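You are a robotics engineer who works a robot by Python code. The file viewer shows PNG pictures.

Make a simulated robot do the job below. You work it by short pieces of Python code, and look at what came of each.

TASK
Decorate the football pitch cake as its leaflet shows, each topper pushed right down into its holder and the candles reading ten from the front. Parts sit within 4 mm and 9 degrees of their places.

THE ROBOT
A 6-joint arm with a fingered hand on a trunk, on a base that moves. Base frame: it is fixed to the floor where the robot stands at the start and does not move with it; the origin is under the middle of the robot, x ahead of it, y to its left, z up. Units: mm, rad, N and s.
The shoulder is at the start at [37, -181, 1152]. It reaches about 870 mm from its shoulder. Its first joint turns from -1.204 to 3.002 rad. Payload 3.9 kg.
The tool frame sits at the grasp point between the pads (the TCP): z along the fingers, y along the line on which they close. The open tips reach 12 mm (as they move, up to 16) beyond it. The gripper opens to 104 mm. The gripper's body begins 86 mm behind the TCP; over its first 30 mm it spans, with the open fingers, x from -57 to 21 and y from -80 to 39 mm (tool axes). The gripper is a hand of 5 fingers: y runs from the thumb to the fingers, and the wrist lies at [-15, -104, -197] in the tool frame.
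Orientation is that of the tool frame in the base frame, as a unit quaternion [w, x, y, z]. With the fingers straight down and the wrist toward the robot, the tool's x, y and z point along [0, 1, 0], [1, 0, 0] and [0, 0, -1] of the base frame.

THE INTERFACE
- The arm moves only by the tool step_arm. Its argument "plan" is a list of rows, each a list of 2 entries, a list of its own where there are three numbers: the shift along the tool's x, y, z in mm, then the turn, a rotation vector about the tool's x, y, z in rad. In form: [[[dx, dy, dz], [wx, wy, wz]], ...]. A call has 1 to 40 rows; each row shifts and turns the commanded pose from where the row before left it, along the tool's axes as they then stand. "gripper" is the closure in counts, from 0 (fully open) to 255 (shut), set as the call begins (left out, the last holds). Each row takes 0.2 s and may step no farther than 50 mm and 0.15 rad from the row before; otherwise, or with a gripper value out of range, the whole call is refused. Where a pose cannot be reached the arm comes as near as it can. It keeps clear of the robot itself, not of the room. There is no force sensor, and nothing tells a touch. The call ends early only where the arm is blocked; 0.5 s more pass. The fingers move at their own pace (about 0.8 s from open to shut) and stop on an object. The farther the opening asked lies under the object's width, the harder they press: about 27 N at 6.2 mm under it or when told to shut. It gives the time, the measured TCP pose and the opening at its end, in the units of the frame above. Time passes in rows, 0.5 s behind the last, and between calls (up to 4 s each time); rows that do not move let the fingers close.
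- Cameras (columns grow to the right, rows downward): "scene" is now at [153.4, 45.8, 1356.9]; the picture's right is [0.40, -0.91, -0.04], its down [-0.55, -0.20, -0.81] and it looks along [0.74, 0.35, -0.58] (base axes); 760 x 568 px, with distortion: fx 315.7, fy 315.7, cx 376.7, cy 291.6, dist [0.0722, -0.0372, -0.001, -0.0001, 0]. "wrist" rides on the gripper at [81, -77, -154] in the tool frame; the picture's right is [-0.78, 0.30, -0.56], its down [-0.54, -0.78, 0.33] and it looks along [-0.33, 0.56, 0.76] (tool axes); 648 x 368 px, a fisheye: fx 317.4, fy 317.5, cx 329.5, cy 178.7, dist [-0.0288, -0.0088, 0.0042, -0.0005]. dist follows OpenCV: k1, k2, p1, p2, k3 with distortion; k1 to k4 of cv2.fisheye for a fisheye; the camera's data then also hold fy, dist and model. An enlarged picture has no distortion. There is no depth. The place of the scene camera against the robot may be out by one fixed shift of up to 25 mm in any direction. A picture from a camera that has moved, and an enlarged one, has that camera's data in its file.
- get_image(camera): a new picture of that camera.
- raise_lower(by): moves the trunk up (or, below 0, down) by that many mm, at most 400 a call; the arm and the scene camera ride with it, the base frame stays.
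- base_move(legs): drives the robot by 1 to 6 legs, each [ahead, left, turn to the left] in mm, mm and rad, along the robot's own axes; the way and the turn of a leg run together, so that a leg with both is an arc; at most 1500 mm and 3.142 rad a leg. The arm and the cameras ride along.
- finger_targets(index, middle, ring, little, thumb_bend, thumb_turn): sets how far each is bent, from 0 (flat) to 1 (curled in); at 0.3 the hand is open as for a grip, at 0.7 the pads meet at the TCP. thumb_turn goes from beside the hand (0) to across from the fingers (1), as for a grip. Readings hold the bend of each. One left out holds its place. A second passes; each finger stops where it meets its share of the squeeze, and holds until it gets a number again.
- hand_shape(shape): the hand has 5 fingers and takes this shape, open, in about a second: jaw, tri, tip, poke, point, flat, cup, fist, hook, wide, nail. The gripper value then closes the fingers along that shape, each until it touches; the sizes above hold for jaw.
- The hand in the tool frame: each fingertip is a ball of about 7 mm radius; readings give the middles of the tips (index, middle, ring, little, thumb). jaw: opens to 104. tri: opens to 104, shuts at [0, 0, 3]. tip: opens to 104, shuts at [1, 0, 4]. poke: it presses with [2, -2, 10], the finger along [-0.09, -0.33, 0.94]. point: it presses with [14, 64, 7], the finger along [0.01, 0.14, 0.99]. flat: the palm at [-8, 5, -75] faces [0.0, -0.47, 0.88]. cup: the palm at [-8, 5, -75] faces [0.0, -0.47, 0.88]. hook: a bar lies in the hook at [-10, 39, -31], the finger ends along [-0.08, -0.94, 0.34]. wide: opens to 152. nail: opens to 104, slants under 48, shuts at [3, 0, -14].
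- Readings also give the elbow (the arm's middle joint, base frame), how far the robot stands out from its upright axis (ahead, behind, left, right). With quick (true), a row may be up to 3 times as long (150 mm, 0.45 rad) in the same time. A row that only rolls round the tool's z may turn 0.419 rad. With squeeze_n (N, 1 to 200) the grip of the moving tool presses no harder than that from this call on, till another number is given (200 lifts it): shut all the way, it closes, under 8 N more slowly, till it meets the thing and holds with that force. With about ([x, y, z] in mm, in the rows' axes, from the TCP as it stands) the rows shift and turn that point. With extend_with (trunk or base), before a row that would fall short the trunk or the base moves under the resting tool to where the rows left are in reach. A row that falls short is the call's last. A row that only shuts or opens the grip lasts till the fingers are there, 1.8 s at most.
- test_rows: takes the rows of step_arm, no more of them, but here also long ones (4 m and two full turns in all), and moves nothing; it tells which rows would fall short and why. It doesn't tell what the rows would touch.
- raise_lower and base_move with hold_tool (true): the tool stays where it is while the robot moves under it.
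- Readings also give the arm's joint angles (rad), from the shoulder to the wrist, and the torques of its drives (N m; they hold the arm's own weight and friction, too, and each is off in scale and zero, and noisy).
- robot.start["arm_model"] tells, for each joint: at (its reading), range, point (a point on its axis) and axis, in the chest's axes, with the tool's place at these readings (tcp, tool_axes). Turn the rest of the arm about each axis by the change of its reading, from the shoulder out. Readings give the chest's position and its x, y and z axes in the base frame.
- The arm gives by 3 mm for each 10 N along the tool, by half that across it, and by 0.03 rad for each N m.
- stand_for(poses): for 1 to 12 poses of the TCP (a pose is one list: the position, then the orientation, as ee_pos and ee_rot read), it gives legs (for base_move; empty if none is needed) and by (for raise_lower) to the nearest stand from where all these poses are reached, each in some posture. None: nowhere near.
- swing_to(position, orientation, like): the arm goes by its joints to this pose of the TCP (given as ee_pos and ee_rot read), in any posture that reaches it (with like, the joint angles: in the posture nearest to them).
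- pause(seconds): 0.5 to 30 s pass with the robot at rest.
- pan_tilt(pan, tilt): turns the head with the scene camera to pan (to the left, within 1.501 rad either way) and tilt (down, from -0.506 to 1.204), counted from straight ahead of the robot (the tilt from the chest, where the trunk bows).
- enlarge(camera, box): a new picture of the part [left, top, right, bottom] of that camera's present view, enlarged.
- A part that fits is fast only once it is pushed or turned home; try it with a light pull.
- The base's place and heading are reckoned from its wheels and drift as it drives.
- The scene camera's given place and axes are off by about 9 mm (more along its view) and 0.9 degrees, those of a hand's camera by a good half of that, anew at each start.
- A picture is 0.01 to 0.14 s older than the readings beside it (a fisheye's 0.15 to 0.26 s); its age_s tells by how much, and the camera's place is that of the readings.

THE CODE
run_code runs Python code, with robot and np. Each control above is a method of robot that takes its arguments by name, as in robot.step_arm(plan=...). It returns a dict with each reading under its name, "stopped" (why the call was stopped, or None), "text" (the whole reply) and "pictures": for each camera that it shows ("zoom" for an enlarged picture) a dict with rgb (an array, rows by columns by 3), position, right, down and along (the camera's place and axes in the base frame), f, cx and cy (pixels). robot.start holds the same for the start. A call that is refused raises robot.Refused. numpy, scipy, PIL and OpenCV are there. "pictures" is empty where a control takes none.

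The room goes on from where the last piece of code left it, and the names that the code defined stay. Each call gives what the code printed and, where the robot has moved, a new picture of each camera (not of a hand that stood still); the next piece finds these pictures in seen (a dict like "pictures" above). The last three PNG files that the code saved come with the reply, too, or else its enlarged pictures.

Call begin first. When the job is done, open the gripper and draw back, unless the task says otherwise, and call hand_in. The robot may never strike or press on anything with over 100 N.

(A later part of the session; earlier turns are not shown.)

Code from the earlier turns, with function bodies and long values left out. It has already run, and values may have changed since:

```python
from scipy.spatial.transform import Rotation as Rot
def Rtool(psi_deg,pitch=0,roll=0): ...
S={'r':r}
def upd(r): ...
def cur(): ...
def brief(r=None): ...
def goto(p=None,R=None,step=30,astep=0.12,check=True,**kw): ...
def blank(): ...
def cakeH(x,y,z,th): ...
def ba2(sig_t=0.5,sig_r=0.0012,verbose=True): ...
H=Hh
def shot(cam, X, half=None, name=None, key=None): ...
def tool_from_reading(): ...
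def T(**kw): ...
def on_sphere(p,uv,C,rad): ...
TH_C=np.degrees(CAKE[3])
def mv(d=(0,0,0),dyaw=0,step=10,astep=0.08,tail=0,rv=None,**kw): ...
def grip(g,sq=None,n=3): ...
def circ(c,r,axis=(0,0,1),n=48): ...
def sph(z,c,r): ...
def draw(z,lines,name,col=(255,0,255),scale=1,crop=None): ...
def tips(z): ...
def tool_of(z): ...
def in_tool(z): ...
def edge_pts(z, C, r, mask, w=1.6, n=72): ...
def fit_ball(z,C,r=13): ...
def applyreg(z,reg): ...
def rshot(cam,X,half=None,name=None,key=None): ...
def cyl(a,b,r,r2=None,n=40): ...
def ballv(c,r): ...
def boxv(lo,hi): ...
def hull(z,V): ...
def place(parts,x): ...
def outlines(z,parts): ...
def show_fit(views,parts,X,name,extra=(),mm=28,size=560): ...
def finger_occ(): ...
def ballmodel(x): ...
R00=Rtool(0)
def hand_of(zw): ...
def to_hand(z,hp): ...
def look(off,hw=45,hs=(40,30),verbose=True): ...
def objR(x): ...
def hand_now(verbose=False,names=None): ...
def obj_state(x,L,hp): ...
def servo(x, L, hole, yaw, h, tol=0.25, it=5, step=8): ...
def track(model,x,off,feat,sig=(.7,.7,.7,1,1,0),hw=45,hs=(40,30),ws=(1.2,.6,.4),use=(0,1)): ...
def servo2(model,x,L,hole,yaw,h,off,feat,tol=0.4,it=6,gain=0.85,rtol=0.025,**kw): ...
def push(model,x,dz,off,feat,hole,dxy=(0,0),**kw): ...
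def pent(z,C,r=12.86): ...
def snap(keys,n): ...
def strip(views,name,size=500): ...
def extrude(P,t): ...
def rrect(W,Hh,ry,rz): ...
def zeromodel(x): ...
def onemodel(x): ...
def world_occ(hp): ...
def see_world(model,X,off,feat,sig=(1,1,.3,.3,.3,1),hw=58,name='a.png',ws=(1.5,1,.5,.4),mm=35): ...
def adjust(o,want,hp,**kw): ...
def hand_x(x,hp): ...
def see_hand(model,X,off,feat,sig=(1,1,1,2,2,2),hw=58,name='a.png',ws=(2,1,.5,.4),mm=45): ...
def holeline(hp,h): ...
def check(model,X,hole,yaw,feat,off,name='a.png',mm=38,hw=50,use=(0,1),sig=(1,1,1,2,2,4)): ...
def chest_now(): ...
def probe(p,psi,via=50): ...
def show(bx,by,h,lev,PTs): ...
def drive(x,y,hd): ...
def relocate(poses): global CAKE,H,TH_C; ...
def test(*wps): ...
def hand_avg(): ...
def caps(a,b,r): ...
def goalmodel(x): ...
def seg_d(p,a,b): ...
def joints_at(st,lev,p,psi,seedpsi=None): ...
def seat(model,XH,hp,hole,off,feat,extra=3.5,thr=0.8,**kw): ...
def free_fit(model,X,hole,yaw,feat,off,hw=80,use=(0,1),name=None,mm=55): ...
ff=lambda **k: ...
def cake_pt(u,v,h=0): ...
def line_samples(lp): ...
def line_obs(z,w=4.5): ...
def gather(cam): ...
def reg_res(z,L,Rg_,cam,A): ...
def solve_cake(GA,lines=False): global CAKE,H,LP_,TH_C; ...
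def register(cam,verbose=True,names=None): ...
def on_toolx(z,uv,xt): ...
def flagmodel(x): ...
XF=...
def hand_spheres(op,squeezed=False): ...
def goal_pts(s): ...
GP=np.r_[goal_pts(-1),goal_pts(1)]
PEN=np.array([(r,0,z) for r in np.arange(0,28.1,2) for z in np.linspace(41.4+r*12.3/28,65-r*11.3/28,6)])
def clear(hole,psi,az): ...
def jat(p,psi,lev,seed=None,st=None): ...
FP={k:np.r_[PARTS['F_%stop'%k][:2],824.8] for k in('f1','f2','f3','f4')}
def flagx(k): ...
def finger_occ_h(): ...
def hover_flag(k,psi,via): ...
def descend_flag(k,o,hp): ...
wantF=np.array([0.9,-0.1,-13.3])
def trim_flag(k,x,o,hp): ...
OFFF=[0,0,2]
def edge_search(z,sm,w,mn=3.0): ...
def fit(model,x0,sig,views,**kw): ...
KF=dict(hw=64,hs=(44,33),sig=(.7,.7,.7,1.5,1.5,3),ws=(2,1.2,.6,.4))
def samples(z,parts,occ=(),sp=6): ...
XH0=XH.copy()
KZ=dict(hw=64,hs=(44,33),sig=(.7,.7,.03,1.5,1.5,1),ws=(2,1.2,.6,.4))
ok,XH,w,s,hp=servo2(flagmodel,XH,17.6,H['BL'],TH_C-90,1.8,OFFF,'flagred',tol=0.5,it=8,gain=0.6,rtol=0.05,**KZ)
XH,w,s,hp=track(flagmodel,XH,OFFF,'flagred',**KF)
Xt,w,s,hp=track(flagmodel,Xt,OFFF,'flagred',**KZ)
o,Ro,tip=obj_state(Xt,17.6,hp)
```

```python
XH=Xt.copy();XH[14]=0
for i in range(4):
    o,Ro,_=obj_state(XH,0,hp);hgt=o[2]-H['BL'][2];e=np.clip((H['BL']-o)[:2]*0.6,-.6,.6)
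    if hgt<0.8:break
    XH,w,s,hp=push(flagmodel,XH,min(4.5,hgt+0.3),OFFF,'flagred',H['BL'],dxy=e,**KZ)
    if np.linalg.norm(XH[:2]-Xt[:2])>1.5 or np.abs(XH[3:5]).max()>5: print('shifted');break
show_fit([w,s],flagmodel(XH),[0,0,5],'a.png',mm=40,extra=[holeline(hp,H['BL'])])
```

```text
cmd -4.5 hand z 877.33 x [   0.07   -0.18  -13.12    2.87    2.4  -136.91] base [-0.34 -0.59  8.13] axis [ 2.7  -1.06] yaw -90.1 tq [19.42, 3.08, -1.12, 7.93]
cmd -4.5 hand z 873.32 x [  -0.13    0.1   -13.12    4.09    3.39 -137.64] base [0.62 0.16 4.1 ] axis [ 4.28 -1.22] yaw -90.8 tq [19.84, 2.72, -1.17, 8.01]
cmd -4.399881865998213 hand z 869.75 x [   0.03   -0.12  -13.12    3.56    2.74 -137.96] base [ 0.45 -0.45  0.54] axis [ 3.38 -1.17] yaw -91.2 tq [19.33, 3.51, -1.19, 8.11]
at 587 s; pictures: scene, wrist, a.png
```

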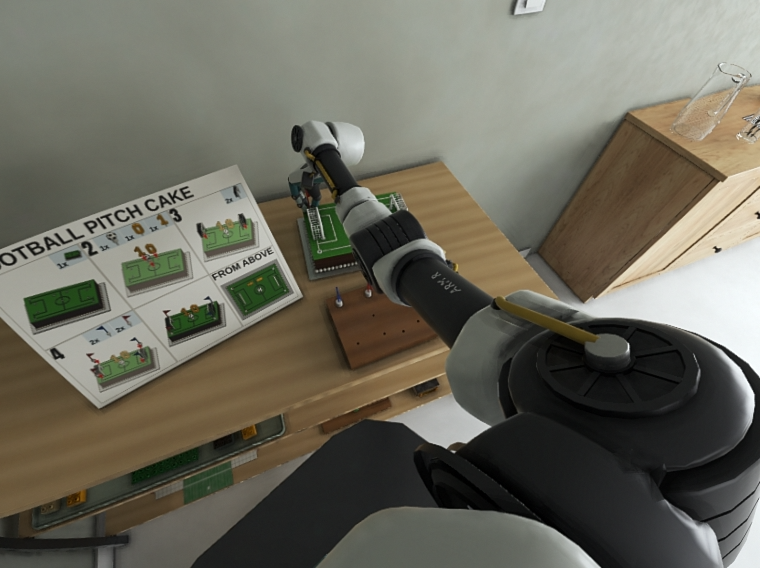

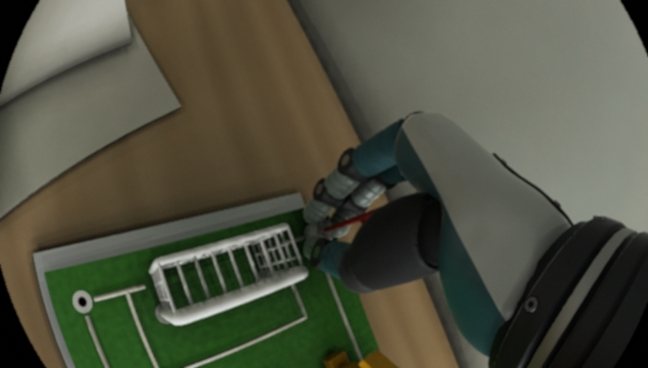

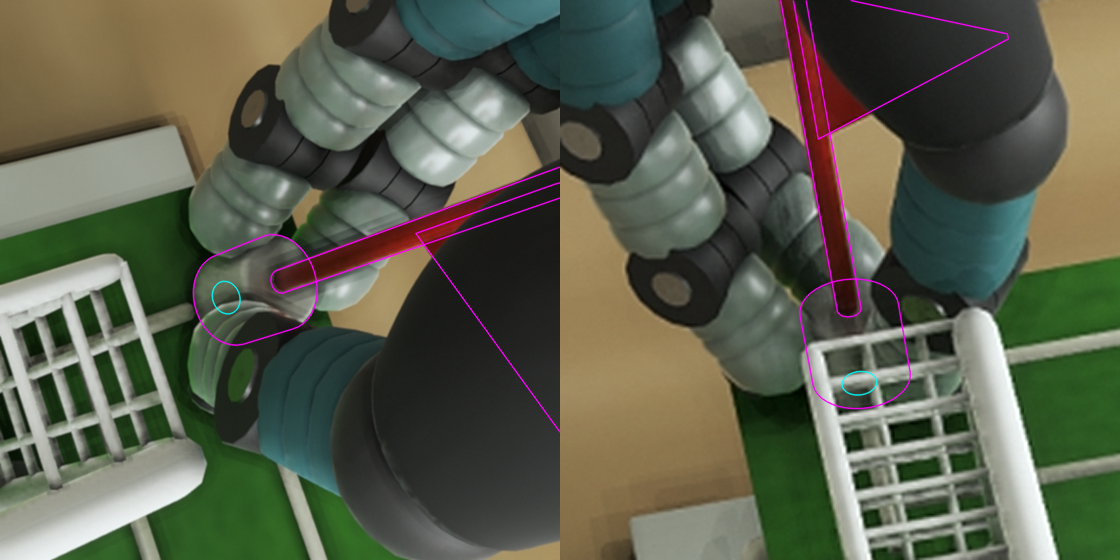

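```python
mv([0,0,0],dyaw=2.5,tail=1)
KY=dict(hw=64,hs=(44,33),sig=(.7,.7,.4,1.5,1.5,1),ws=(2,1.2,.6,.4))
for dz in(1.8,1.8): XH,w,s,hp=push(flagmodel,XH,dz,OFFF,'flagred',H['BL'],**KY)
show_fit([w,s],flagmodel(XH),[0,0,5],'a.png',mm=40,extra=[holeline(hp,H['BL'])])
```

```text
cmd -1.8 hand z 869.21 x [  -0.2    -0.37  -12.87    1.38    2.26 -138.02] base [ 0.47 -0.3   0.25] axis [1.32 0.  ] yaw -88.6 tq [18.12, 2.57, -1.4, 6.59]
cmd -1.8 hand z 869.02 x [  -0.2    -0.51  -12.6     1.34    2.32 -138.17] base [ 0.42 -0.25  0.33] axis [1.14 0.06] yaw -88.8 tq [16.32, 1.65, -1.43, 5.86]
at 590 s; pictures: scene, wrist, a.png
```

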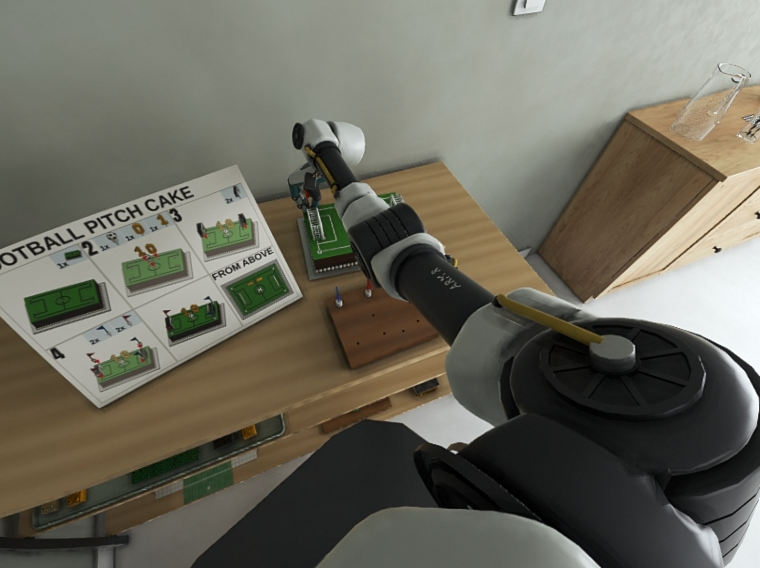

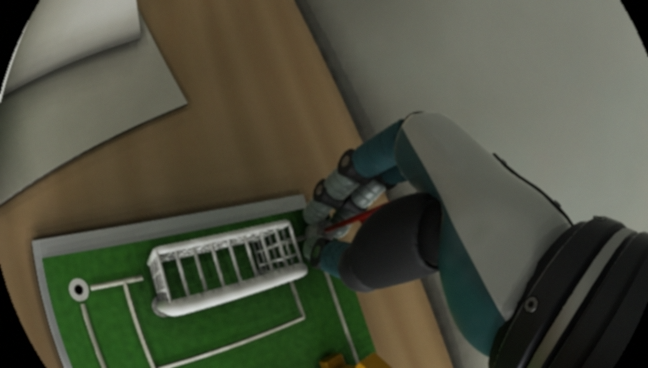

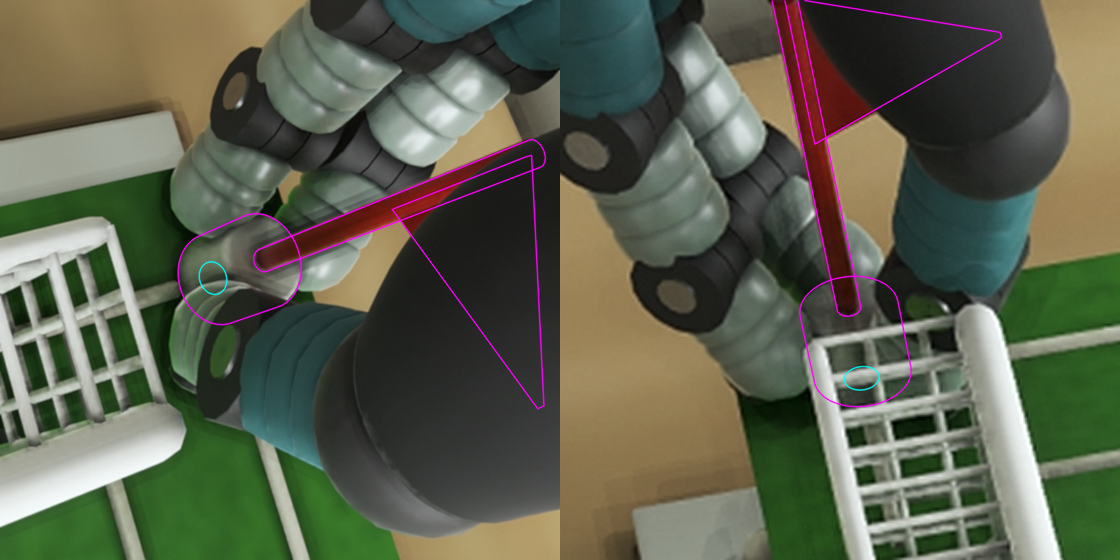

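```python
XH,w,s,hp=push(flagmodel,XH,1.5,OFFF,'flagred',H['BL'],**KY)
for dz in(-2.5,-2,-1.5,-1.5): XH,w,s,hp=push(flagmodel,XH,dz,OFFF,'flagred',H['BL'],**KY)
```

```text
cmd -1.5 hand z 868.43 x [  -0.5    -0.36  -12.43    1.65    2.73 -138.33] base [ 0.77 -0.19 -0.1 ] axis [1.69 0.06] yaw -88.9 tq [16.09, 2.09, -0.75, 5.94]
cmd 2.5 hand z 868.89 x [  -0.24   -0.55  -13.01    1.71    2.91 -138.97] base [ 0.7   0.05 -0.22] axis [1.86 0.14] yaw -89.6 tq [17.55, 2.44, -0.97, 7.03]
cmd 2 hand z 868.97 x [  -0.18   -0.46  -13.13    1.74    2.95 -139.38] base [ 0.1  -0.   -0.26] axis [2.04 0.22] yaw -90.0 tq [19.16, 2.52, -1.63, 7.5]
cmd 1.5 hand z 870.17 x [   0.18   -0.68  -14.02    0.93    2.43 -139.41] base [ 0.72 -0.37  0.07] axis [1.15 0.28] yaw -90.0 tq [19.9, 2.59, -1.28, 7.56]
cmd 1.5 hand z 870.87 x [   0.14   -0.75  -13.84    0.78    3.07 -138.86] base [ 0.95 -0.06  0.95] axis [1.41 0.96] yaw -89.5 tq [19.45, 2.93, -1.02, 8.02]
at 597 s; pictures: scene, wrist, 4468_zoom.png, 4470_zoom.png, 4472_zoom.png
```

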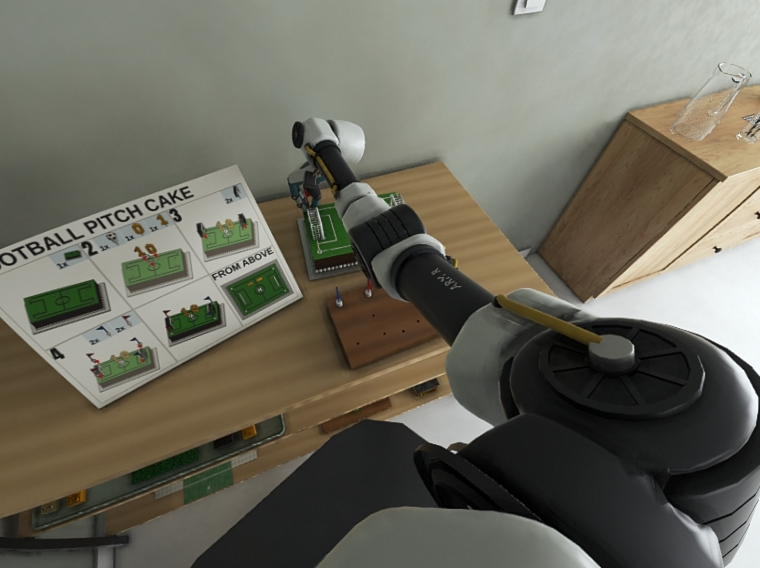

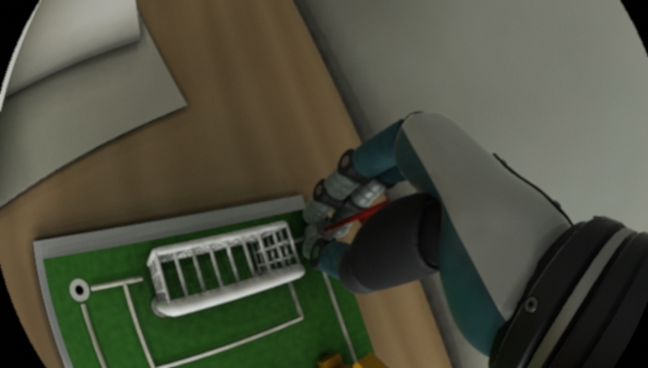

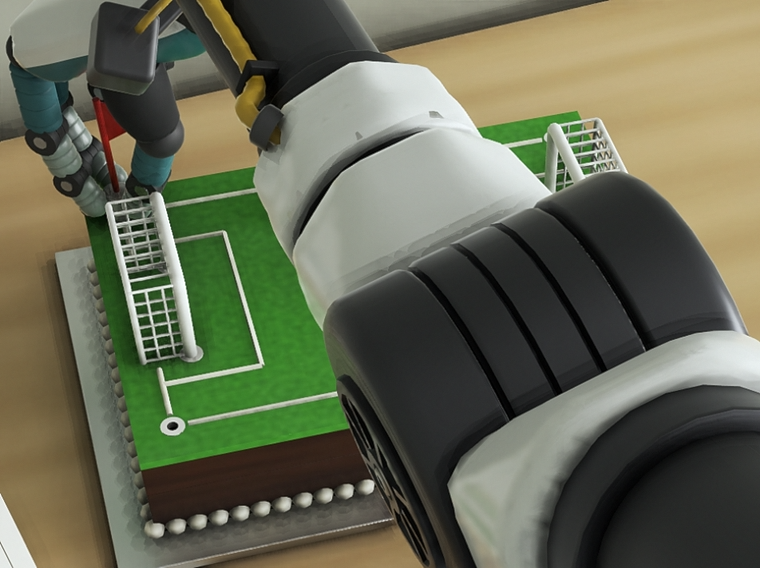

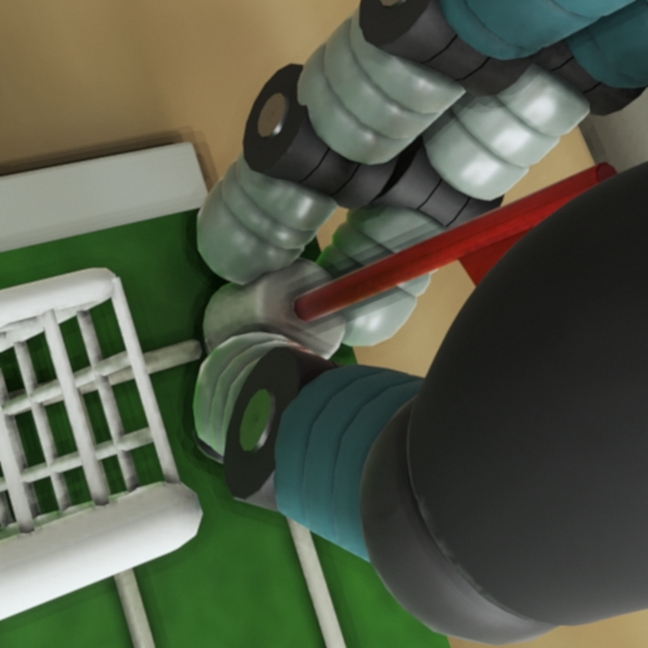

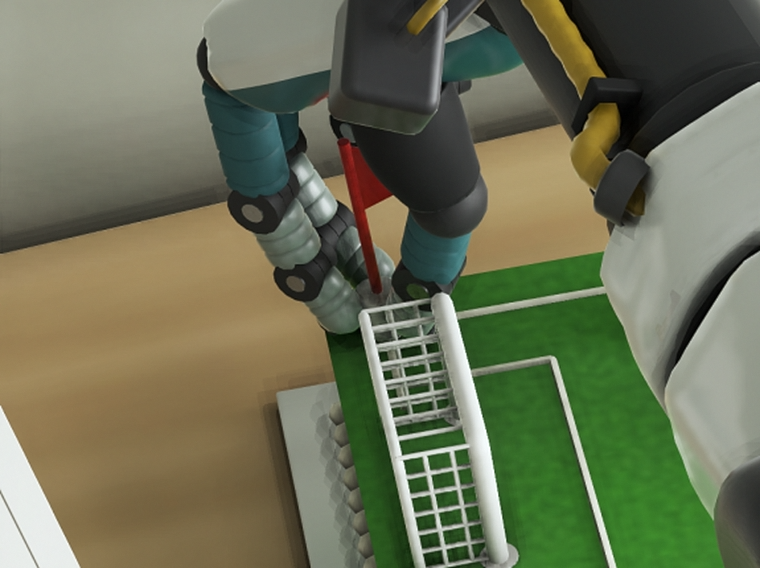

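```python
XH,w,s,hp=push(flagmodel,XH,-1.5,OFFF,'flagred',H['BL'],**KY)
o=obj_state(XH,0,hp)[0];hgt=o[2]-H['BL'][2]
XH,w,s,hp=push(flagmodel,XH,hgt+0.8,OFFF,'flagred',H['BL'],dxy=np.clip((H['BL']-o)[:2]*.5,-.4,.4),**KY)
for dz in(2,2): XH,w,s,hp=push(flagmodel,XH,dz,OFFF,'flagred',H['BL'],**KY)
show_fit([w,s],flagmodel(XH),[0,0,5],'a.png',mm=40,extra=[holeline(hp,H['BL'])])
```

```text
cmd 1.5 hand z 872.25 x [  -0.24   -0.65  -13.23    1.56    3.87 -139.03] base [-0.46 -0.72  2.93] axis [2.56 1.07] yaw -89.6 tq [19.39, 3.77, -1.27, 7.72]
cmd -3.725272148585577 hand z 869.07 x [  -0.1    -0.95  -13.43    1.24    4.14 -139.88] base [ 0.54 -0.44 -0.45] axis [2.41 1.47] yaw -90.5 tq [19.29, 2.86, -1.36, 7.93]
cmd -2 hand z 868.51 x [  -0.07   -0.84  -12.97    1.82    2.77 -140.29] base [ 0.73 -0.15 -0.55] axis [2. 0.] yaw -90.9 tq [18.25, 2.25, -1.51, 7.19]
cmd -2 hand z 868.26 x [  -0.17   -0.78  -12.64    1.84    2.76 -140.77] base [ 0.83 -0.01 -0.47] axis [ 1.96 -0.01] yaw -91.3 tq [17.0, 2.18, -1.38, 6.49]
at 602 s; pictures: scene, wrist, a.png
```

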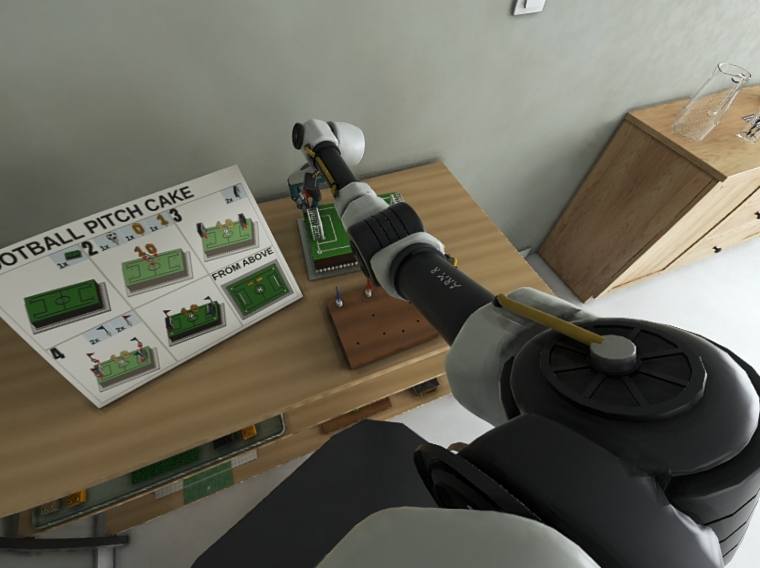

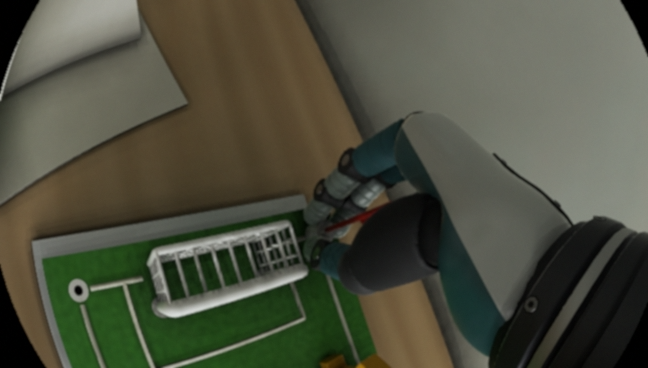

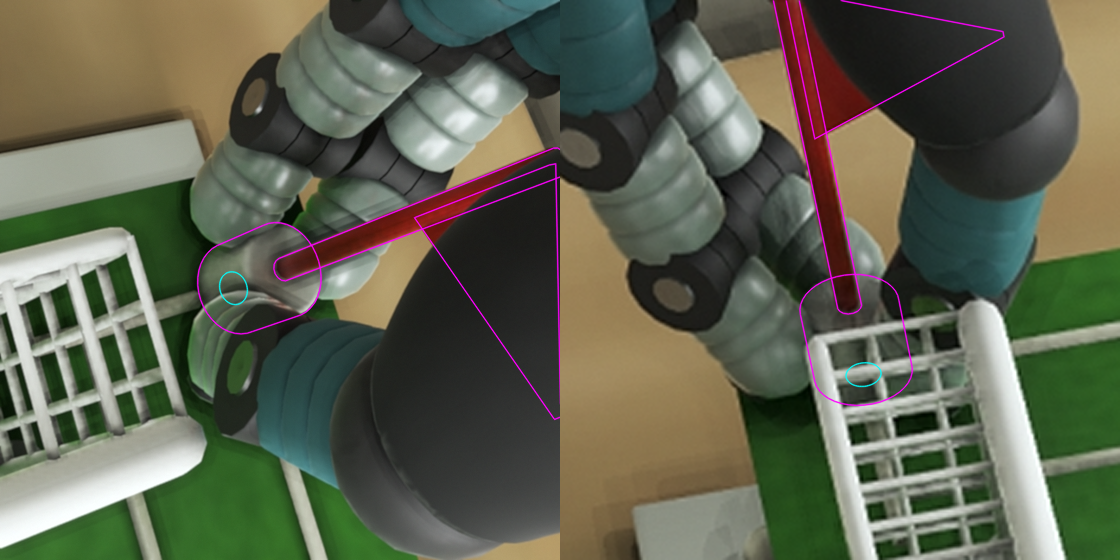

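```python
mv([0,0,2],dyaw=1.5,step=1,tail=1)
grip(205,n=5)
XW=XF.copy();XW[14]=0
x=check(flagmodel,XW,H['BL'],TH_C-90,'flagred',[0,0,26],hw=58)
print(cur()[0])
```

```text
grip 21.4 [[9.6, 16.9, 4.0], [-7.9, 16.8, 3.1], [-25.1, -6.5, -55.2], [-36.8, -8.4, -61.6], [0.3, -19.6, 4.4]] None
reg wrist 40 ['FL'] [-0.27  0.33  0.71] [ 0.01 -0.01  0.04] res 0.29
reg scene 55 ['FL'] [ 0.03 -0.13 -0.05] [-0.01 -0.01  0.02] res 0.15
offset [ 0.86  0.79 -0.26] tilt [-0.03  0.81] yaw err 3.1 inl 0.98
[855.  326.8 868.8]
at 606 s; pictures: scene, wrist, a.png
```

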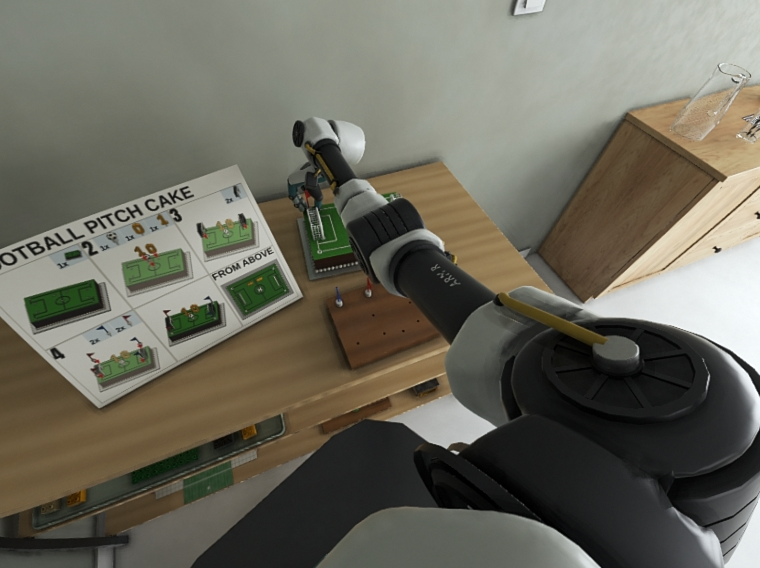

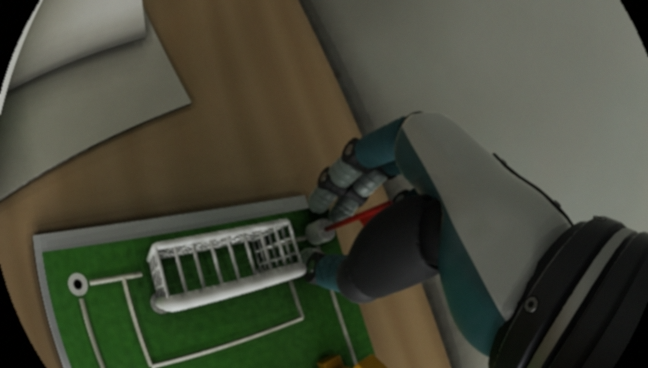

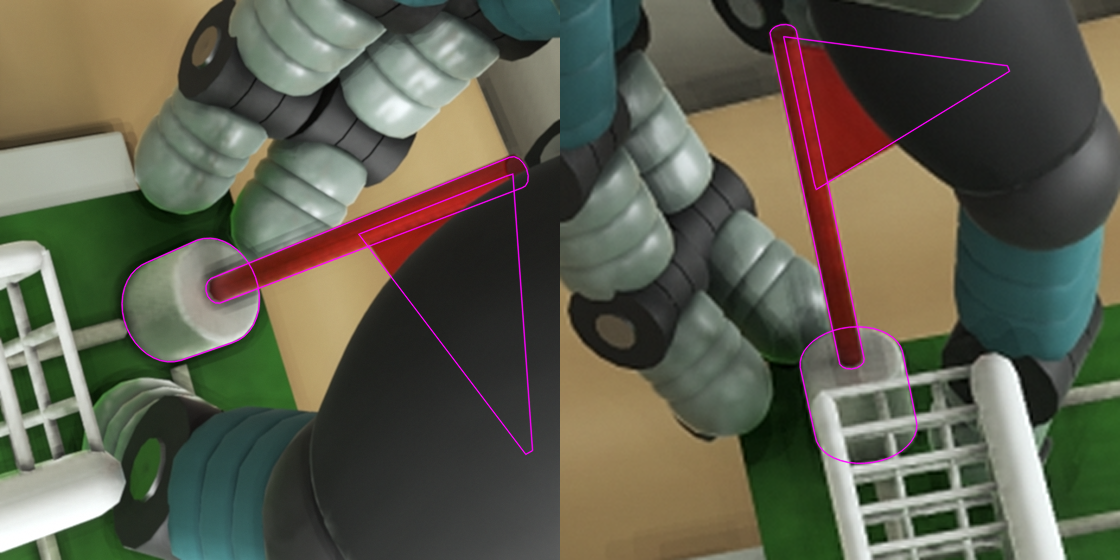

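```python
p,R=cur()
def liftclear(p,R,hole,az,op,dirv=(0,0,1),n=85):
    pen=np.vstack([PEN,np.c_[np.zeros(30),np.zeros(30),np.linspace(12,66,30)]])@Rot.from_euler('z',az,degrees=True).as_matrix().T+hole
    Sx=hand_spheres(op,False);out=[]
    for d in np.arange(0,n+1,5):
        W=Sx[:,:3]@R.T+p+d*np.array(dirv)
        out.append([(np.linalg.norm(W[:,None]-GP[None,:,:3],axis=2)-Sx[:,3:]-GP[None,:,3]).min(),(np.linalg.norm(W[:,None]-pen[None],axis=2)-Sx[:,3:]-.6).min()])
    return np.array(out).T
print(liftclear(p,R,H['BL'],TH_C-87,4))
```

```text
[[ 6.73  7.38  8.1   8.87  9.71 11.02 13.   15.18 17.53 20.02 22.62 25.33 28.35 31.76 35.45 39.37 43.46 47.7 ]
 [ 5.66  6.68  7.73  8.58  8.46  7.21  6.01  4.76  4.53  4.52  4.52  5.18  7.26 10.28 13.45 16.84 20.7  24.88]]
at 606 s; pictures: none, as the robot has not moved
```

```python
goto(cur()[0]+[0,0,95],step=6);brief()
xBL=check(flagmodel,XW,H['BL'],TH_C-90,'flagred',[0,0,33],hw=50,mm=42)
```

```text
t 609.5 pos [854.7, 326.0, 962.0] psi 50.7 z [   2.2    1.5 -100. ] open 20.6 q [1.004, 0.349, 0.0, 0.932, 0.585, -1.368, -0.604] stop None
reg wrist 67 ['FL'] [-0.61  0.58  0.04] [ 0.02 -0.    0.04] res 0.29
reg scene 69 ['FL'] [ 0.   -0.12 -0.18] [-0.    0.    0.02] res 0.15
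offset [ 1.11  0.91 -0.65] tilt [0.03 0.39] yaw err 0.0 inl 0.97
at 610 s; pictures: scene, wrist, a.png
```

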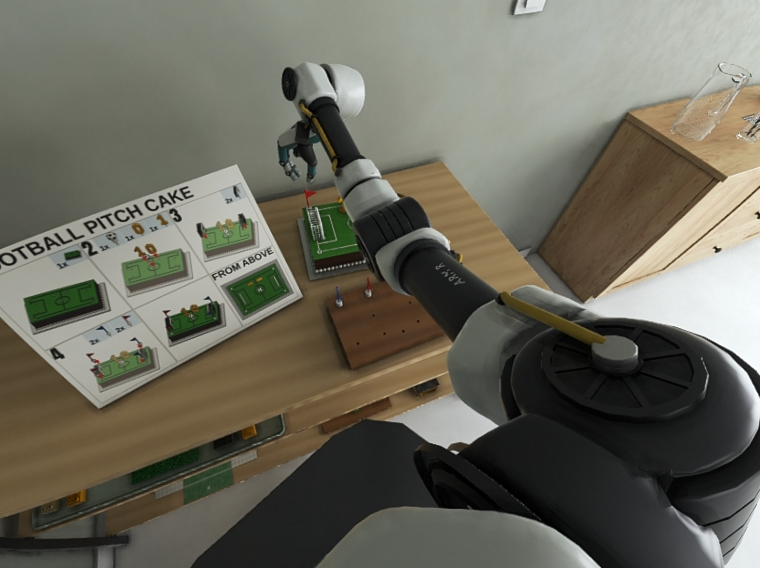

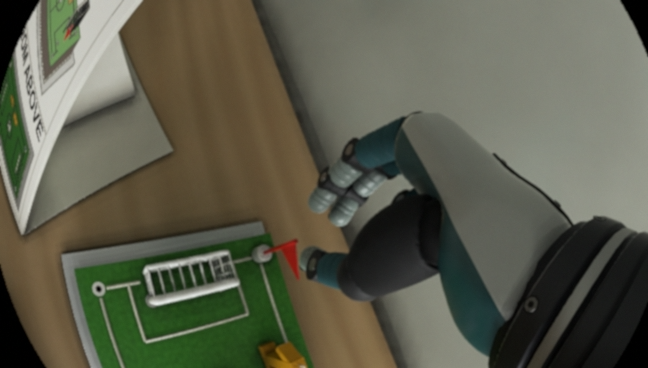

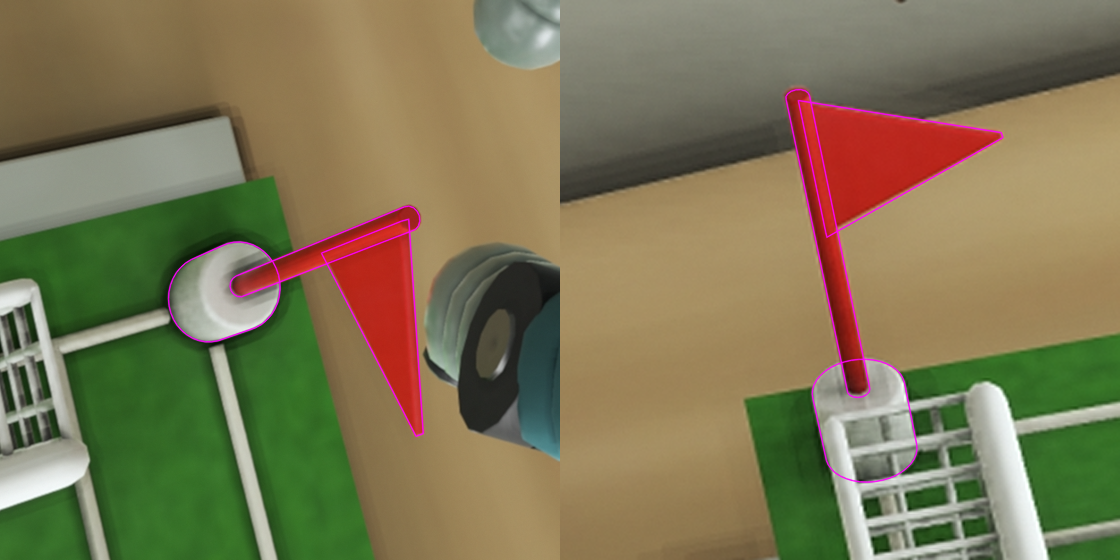

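```python
print(FP)
goto([745,270,965],Rtool(75),step=20,astep=0.1);brief()
r=upd(robot.raise_lower(by=90,hold_tool=True));brief();print(r['text'][:300])
X=flagx('f1') if 'f1' in FP else None
print(X)
```

```text
{'f1': array([576.07, 304.94, 824.8 ]), 'f2': array([585.01, 235.53, 824.8 ]), 'f3': array([594.78, 166.27, 824.8 ]), 'f4': array([605.22,  96.9 , 824.8 ])}
t 611.9 pos [745.0, 272.1, 965.7] psi 74.8 z [   0.5   -0.5 -100. ] open 20.6 q [0.668, 0.583, 0.0, 1.485, 1.031, -1.679, -0.728] stop None
t 614.0 pos [744.6, 273.0, 965.4] psi 74.8 z [   0.3   -0.4 -100. ] open 20.6 q [0.581, 0.504, 0.0, 1.295, 0.956, -1.513, -0.904] stop None
time: 614.0
ee_pos: [744.6, 273.0, 965.4]
ee_rot: [0.002, 0.132, 0.991, -0.002]
opening: 20.6
shape: tri
bend: [0.62, 0.62, 0.95, 0.96, 0.63, 1.0]
fingertips: [[9.6, 16.9, 4.0], [-7.9, 16.8, 3.1], [-25.1, -6.5, -55.2], [-36.8, -8.4, -61.6], [-0.7, -17.8, 2.8]]
joint angles: [0.581, 0.504, 0.0, 1.295
[576.07 304.94 824.8    0.     0.   188.3    7.01  12.05   1.7   65.98  41.39  64.93  53.67  28.01   0.  ]
at 614 s; pictures: scene, wrist
```

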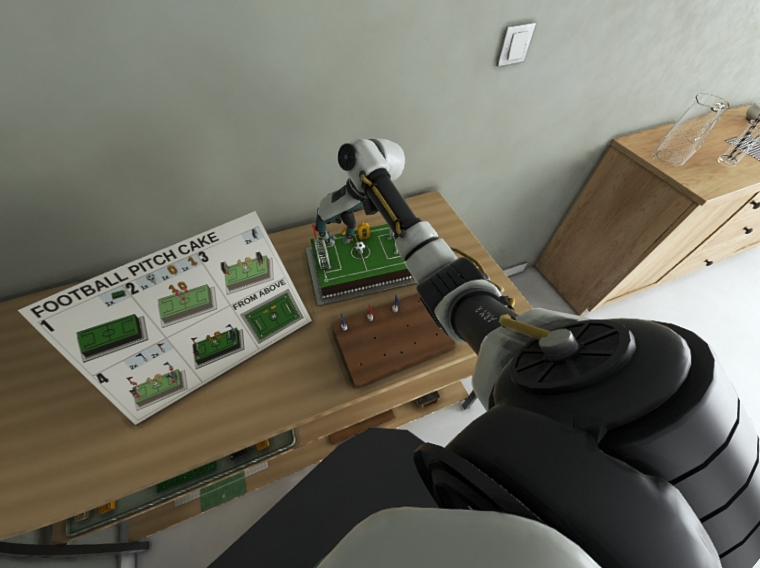

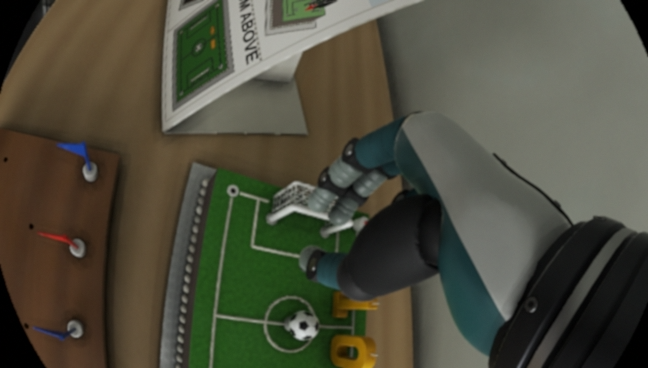

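```python
X=flagx('f1');Rg=Rtool(132);pg=X[:3]-Rg@R00.T@wantF;print(pg)
for p,s_ in(([660,290,950],100),(pg+[0,0,90],132),(pg,132)):print(jat(p,s_,190))
test(([660,290,950],100,8),(pg+[0,0,90],132,8),(pg,132,6))
for az in(50,53,56,59,62): print(az,clear(H['BR'],TH_C+90-az,TH_C+90))
```

```text
[576.6  304.21 838.1 ]
[ 0.42  0.51  1.51  1.12 -1.71 -1.14] e0 s83 el[ 389.  118. 1096.]
[ 0.35  0.39  1.63  1.11 -2.01 -1.5 ] e7 s86 el[ 361.  143. 1070.]
[ 0.34  0.3   1.35  0.93 -1.87 -1.76] e0 s83 el[ 351.  168. 1060.]
would fall short: row 16 (row 16: joint 5 at its end (1 is at the shoulder); short by 5.0 mm and 0.035 rad; another posture of the arm reaches the last pose; with extend_with the robot looks for a place from which the rows are in reach)
50 (np.float64(9.5), np.float64(3.0))
53 (np.float64(7.7), np.float64(4.3))
56 (np.float64(5.9), np.float64(5.6))
59 (np.float64(4.1), np.float64(6.8))
62 (np.float64(2.3), np.float64(8.0))
at 614 s; pictures: scene, wrist
```

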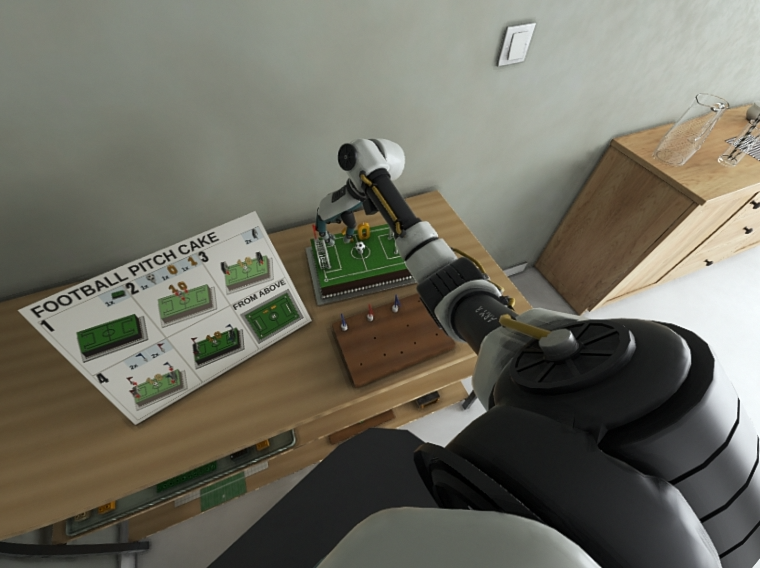

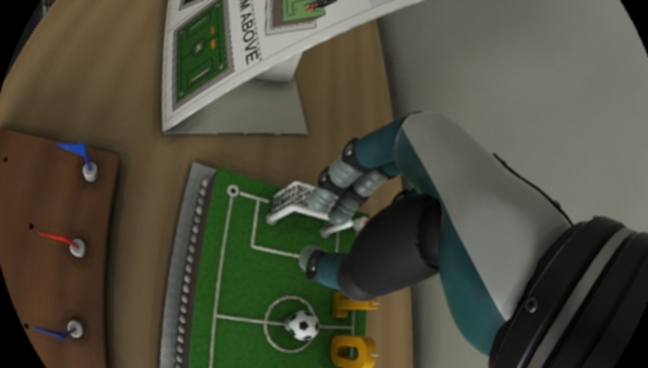

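```python
test(([660,290,950],100,8),(pg+[0,0,90],122,8),(pg+[0,0,70],122,2),(pg+[0,0,40],132,3),(pg,132,6))
grip(195)
x,hp,o=hover_flag('f1',122,[([660,290,950],100)])
```

```text
every row is in reach
grip 23.7 [[9.1, 18.9, 4.2], [-8.1, 19.9, 3.5], [-25.1, -6.5, -55.2], [-36.8, -8.4, -61.6], [0.3, -20.4, 3.0]] None
t 620.1 pos [578.0, 303.6, 908.1] psi 122.2 z [   0.4   -0.1 -100. ] open 23.7 q [0.298, 0.403, 0.0, 1.639, 1.091, -1.892, -1.398] stop None
world [575.94 302.8  824.21  -0.16   0.1  188.91] inl 1.00 in hand [  0.76   2.73 -82.61] yaw 66.7 tilt [-0.16 -0.39]
at 621 s; pictures: scene, wrist, a.png
```

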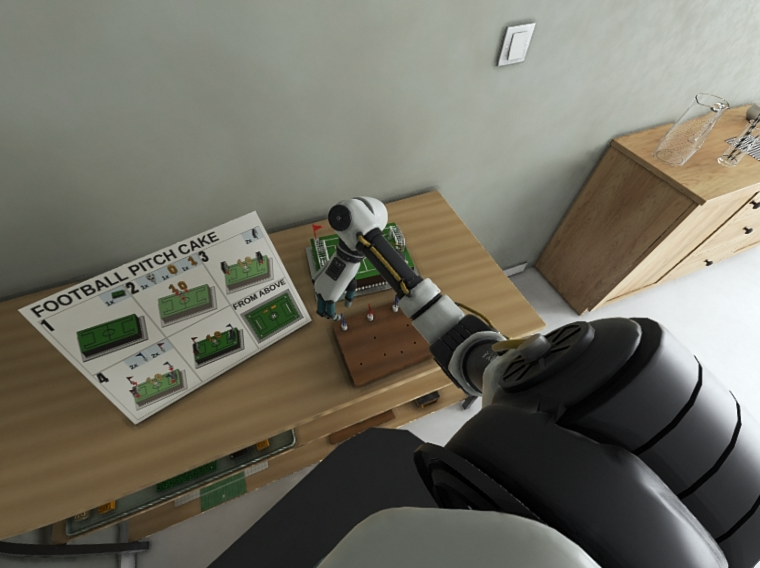

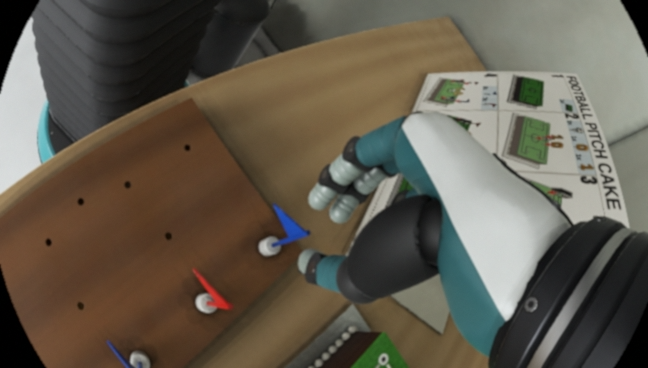

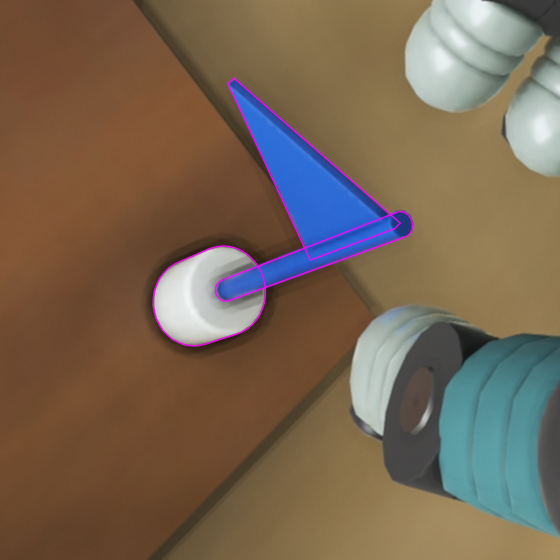

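```python
adjust(o,wantF-[0,0,50],hp,step=5,tail=1)
mv([0,0,-12],dyaw=10.5,step=3,tail=1);brief()
x,hp,o=see_world(flagmodel,flagx('f1'),[0,0,30],None,hw=54,sig=(1.5,1.5,.3,.3,.3,3),name='c.png',mm=42)
x,hp,o=descend_flag('f1',o,hp)
x,hp,o=trim_flag('f1',x,o,hp)
```

```text
t 623.5 pos [577.5, 301.7, 876.5] psi 132.7 z [   0.    0. -100.] open 23.7 q [0.347, 0.339, 0.0, 1.482, 0.997, -1.96, -1.651] stop None
world [574.73 303.77 824.1   -0.58   0.02 189.64] inl 0.97 in hand [  1.33  -0.49 -51.62] yaw 57.1 tilt [ 0.32 -0.47]
world [574.48 303.68 824.58  -0.48   0.13 188.59] inl 1.00 in hand [  0.25  -0.79 -43.86] yaw 56.1 tilt [ 0.34 -0.48]
world [574.73 304.07 824.74  -0.63  -0.   193.64] inl 1.00 in hand [  1.21   0.17 -19.76] yaw 61.1 tilt [ 0.38 -0.54]
world [574.92 304.6  824.71  -0.23   0.11 189.19] inl 0.98 in hand [  0.47  -0.17 -12.94] yaw 56.6 tilt [ 0.12 -0.21]
ee [576.3, 302.5, 837.7] cam tcp [575.12 304.14 837.64] [[9.2, 20.1, 4.1], [-8.1, 19.9, 3.5], [-25.1, -6.5, -55.2], [-36.8, -8.4, -61.6], [0.3, -20.4, 3.0]]
at 629 s; pictures: scene, wrist, c.png, a.png, b.png
```

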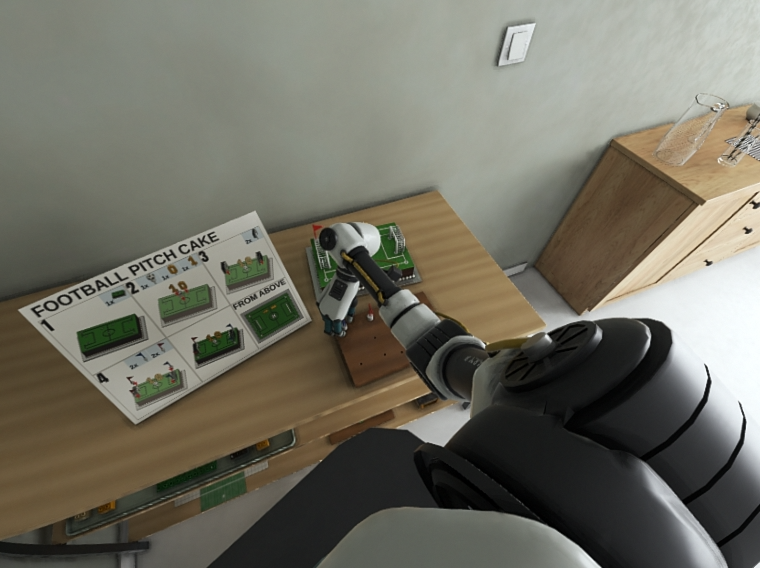

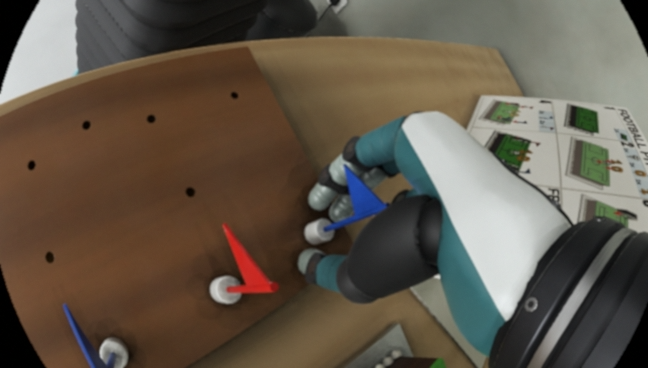

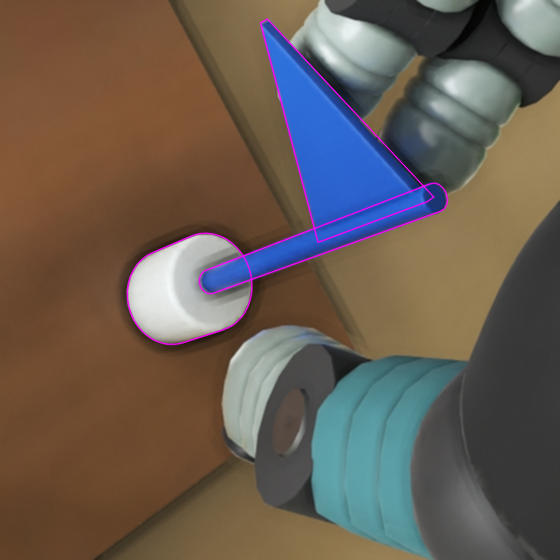

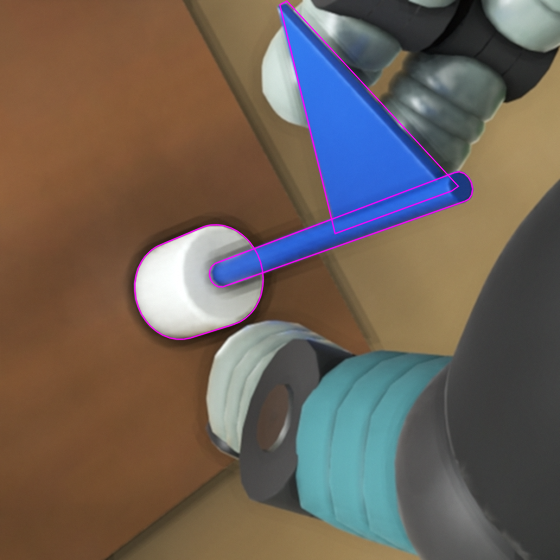

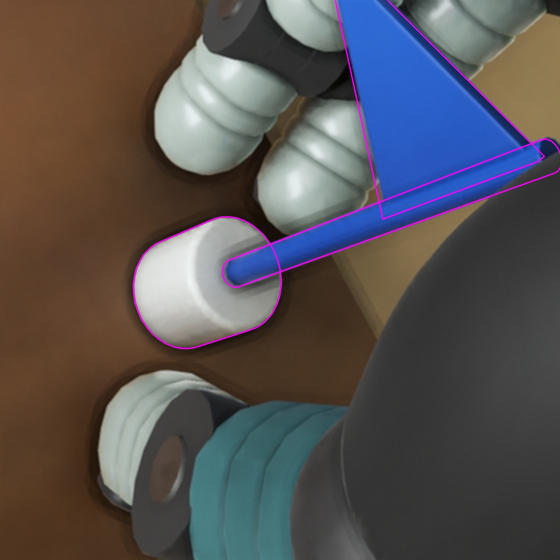

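```python
def take_flag(k,feat):
    grip(255,7,n=6)
    x,hp,o=see_world(flagmodel,flagx(k),[0,0,30],feat,hw=64,sig=(1.5,1.5,.3,2,2,4),name='a.png',mm=45)
    XH=hand_x(x,hp);XH[14]=17
    return XH
XH=take_flag('f1','flagblue');print(XH[:6])
if np.abs(XH[3:5]).max()<5:
    mv([0,0,24],step=3,tail=1)
    XH=see_hand(flagmodel,XH,[0,0,8],'flagblue',sig=(1,1,.2,2,2,2),hw=66,name='b.png',mm=50)
```

```text
grip 3.7 [[9.3, 12.1, 3.2], [-9.2, 11.8, 4.3], [-25.4, -5.7, -63.1], [-36.2, -5.8, -69.0], [-0.2, -9.5, 3.3]] None
world [574.26 305.06 824.78  -0.63   4.43 194.42] inl 0.97 in hand [  1.35  -0.08 -12.94] yaw 61.9 tilt [-2.51 -3.65]
[  1.35  -0.08 -12.94   3.66  -2.52  61.88]
hand [  1.36  -1.   -12.93   1.37  -1.13  59.51] inl 1.00
at 634 s; pictures: scene, wrist, a.png, b.png
```

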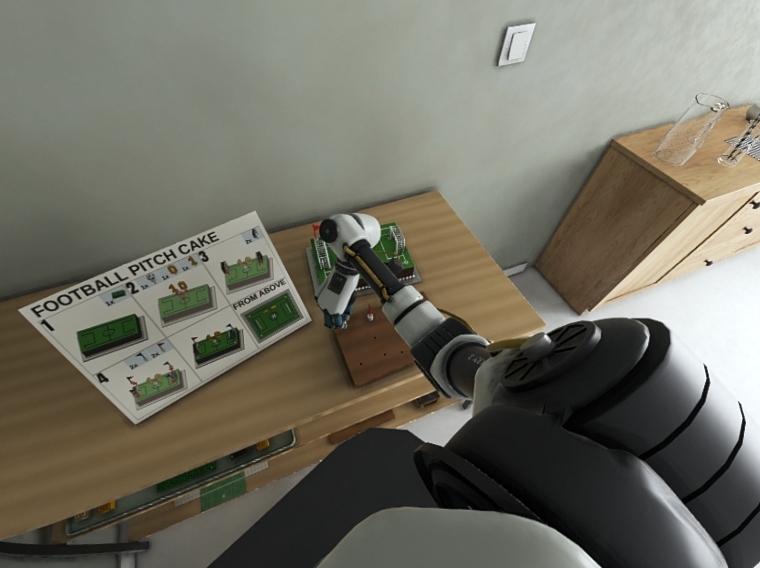

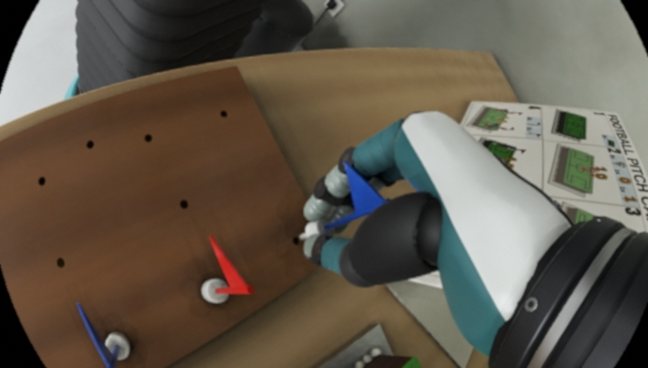

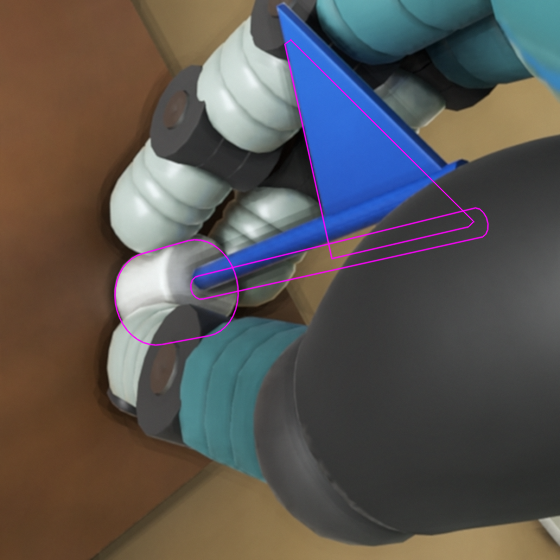

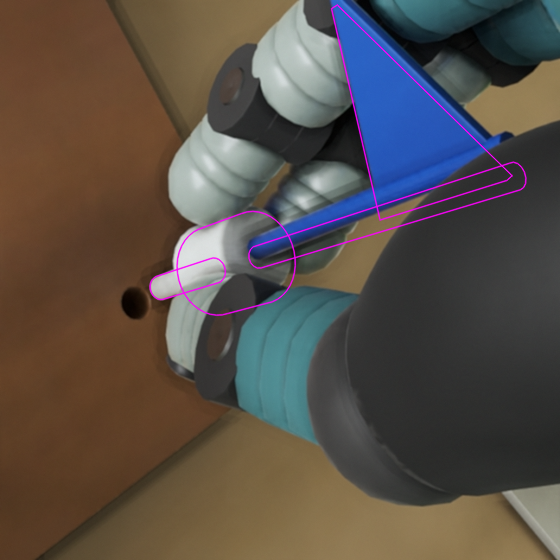

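```python
p,R=cur();z=shot('wrist',p+R@R00.T@np.array([0,0,8.]),66);z['feat']='flagblue';z=to_hand(z,hand_of(z))
res=[]
for tx,ty in((0,0),(-2,1),(-2,2),(-4,2),(-1,3),(-3,0)):
    X=XH.copy();X[:6]=[0.7,-0.6,-12.94,tx,ty,56.5];sg=np.zeros(15);sg[:6]=(1,1,.2,2,2,2)
    x=fit(flagmodel,X,sg,[z],occ=finger_occ_h(),ws=(1.2,.8,.5,.4),verbose=False);print(x[:6],S['inl']);res.append(x)
show_fit([z],flagmodel(res[2]),[0,0,8],'b.png',mm=50,size=760)
```

```text
[  1.35  -0.98 -12.92   1.27  -1.07  59.22] 0.9841269841269841
[  1.61  -0.27 -12.96  -1.43  -0.21  56.67] 0.9876543209876543
[  1.97  -0.55 -13.05  -0.26   0.9   56.06] 0.9386503067484663
[  1.96  -0.55 -13.04  -0.27   0.89  56.03] 0.9386503067484663
[  1.97  -0.55 -13.05  -0.26   0.9   56.04] 0.9386503067484663
[  1.61  -0.27 -12.94  -1.32  -0.11  56.5 ] 1.0
at 634 s; pictures: b.png
```

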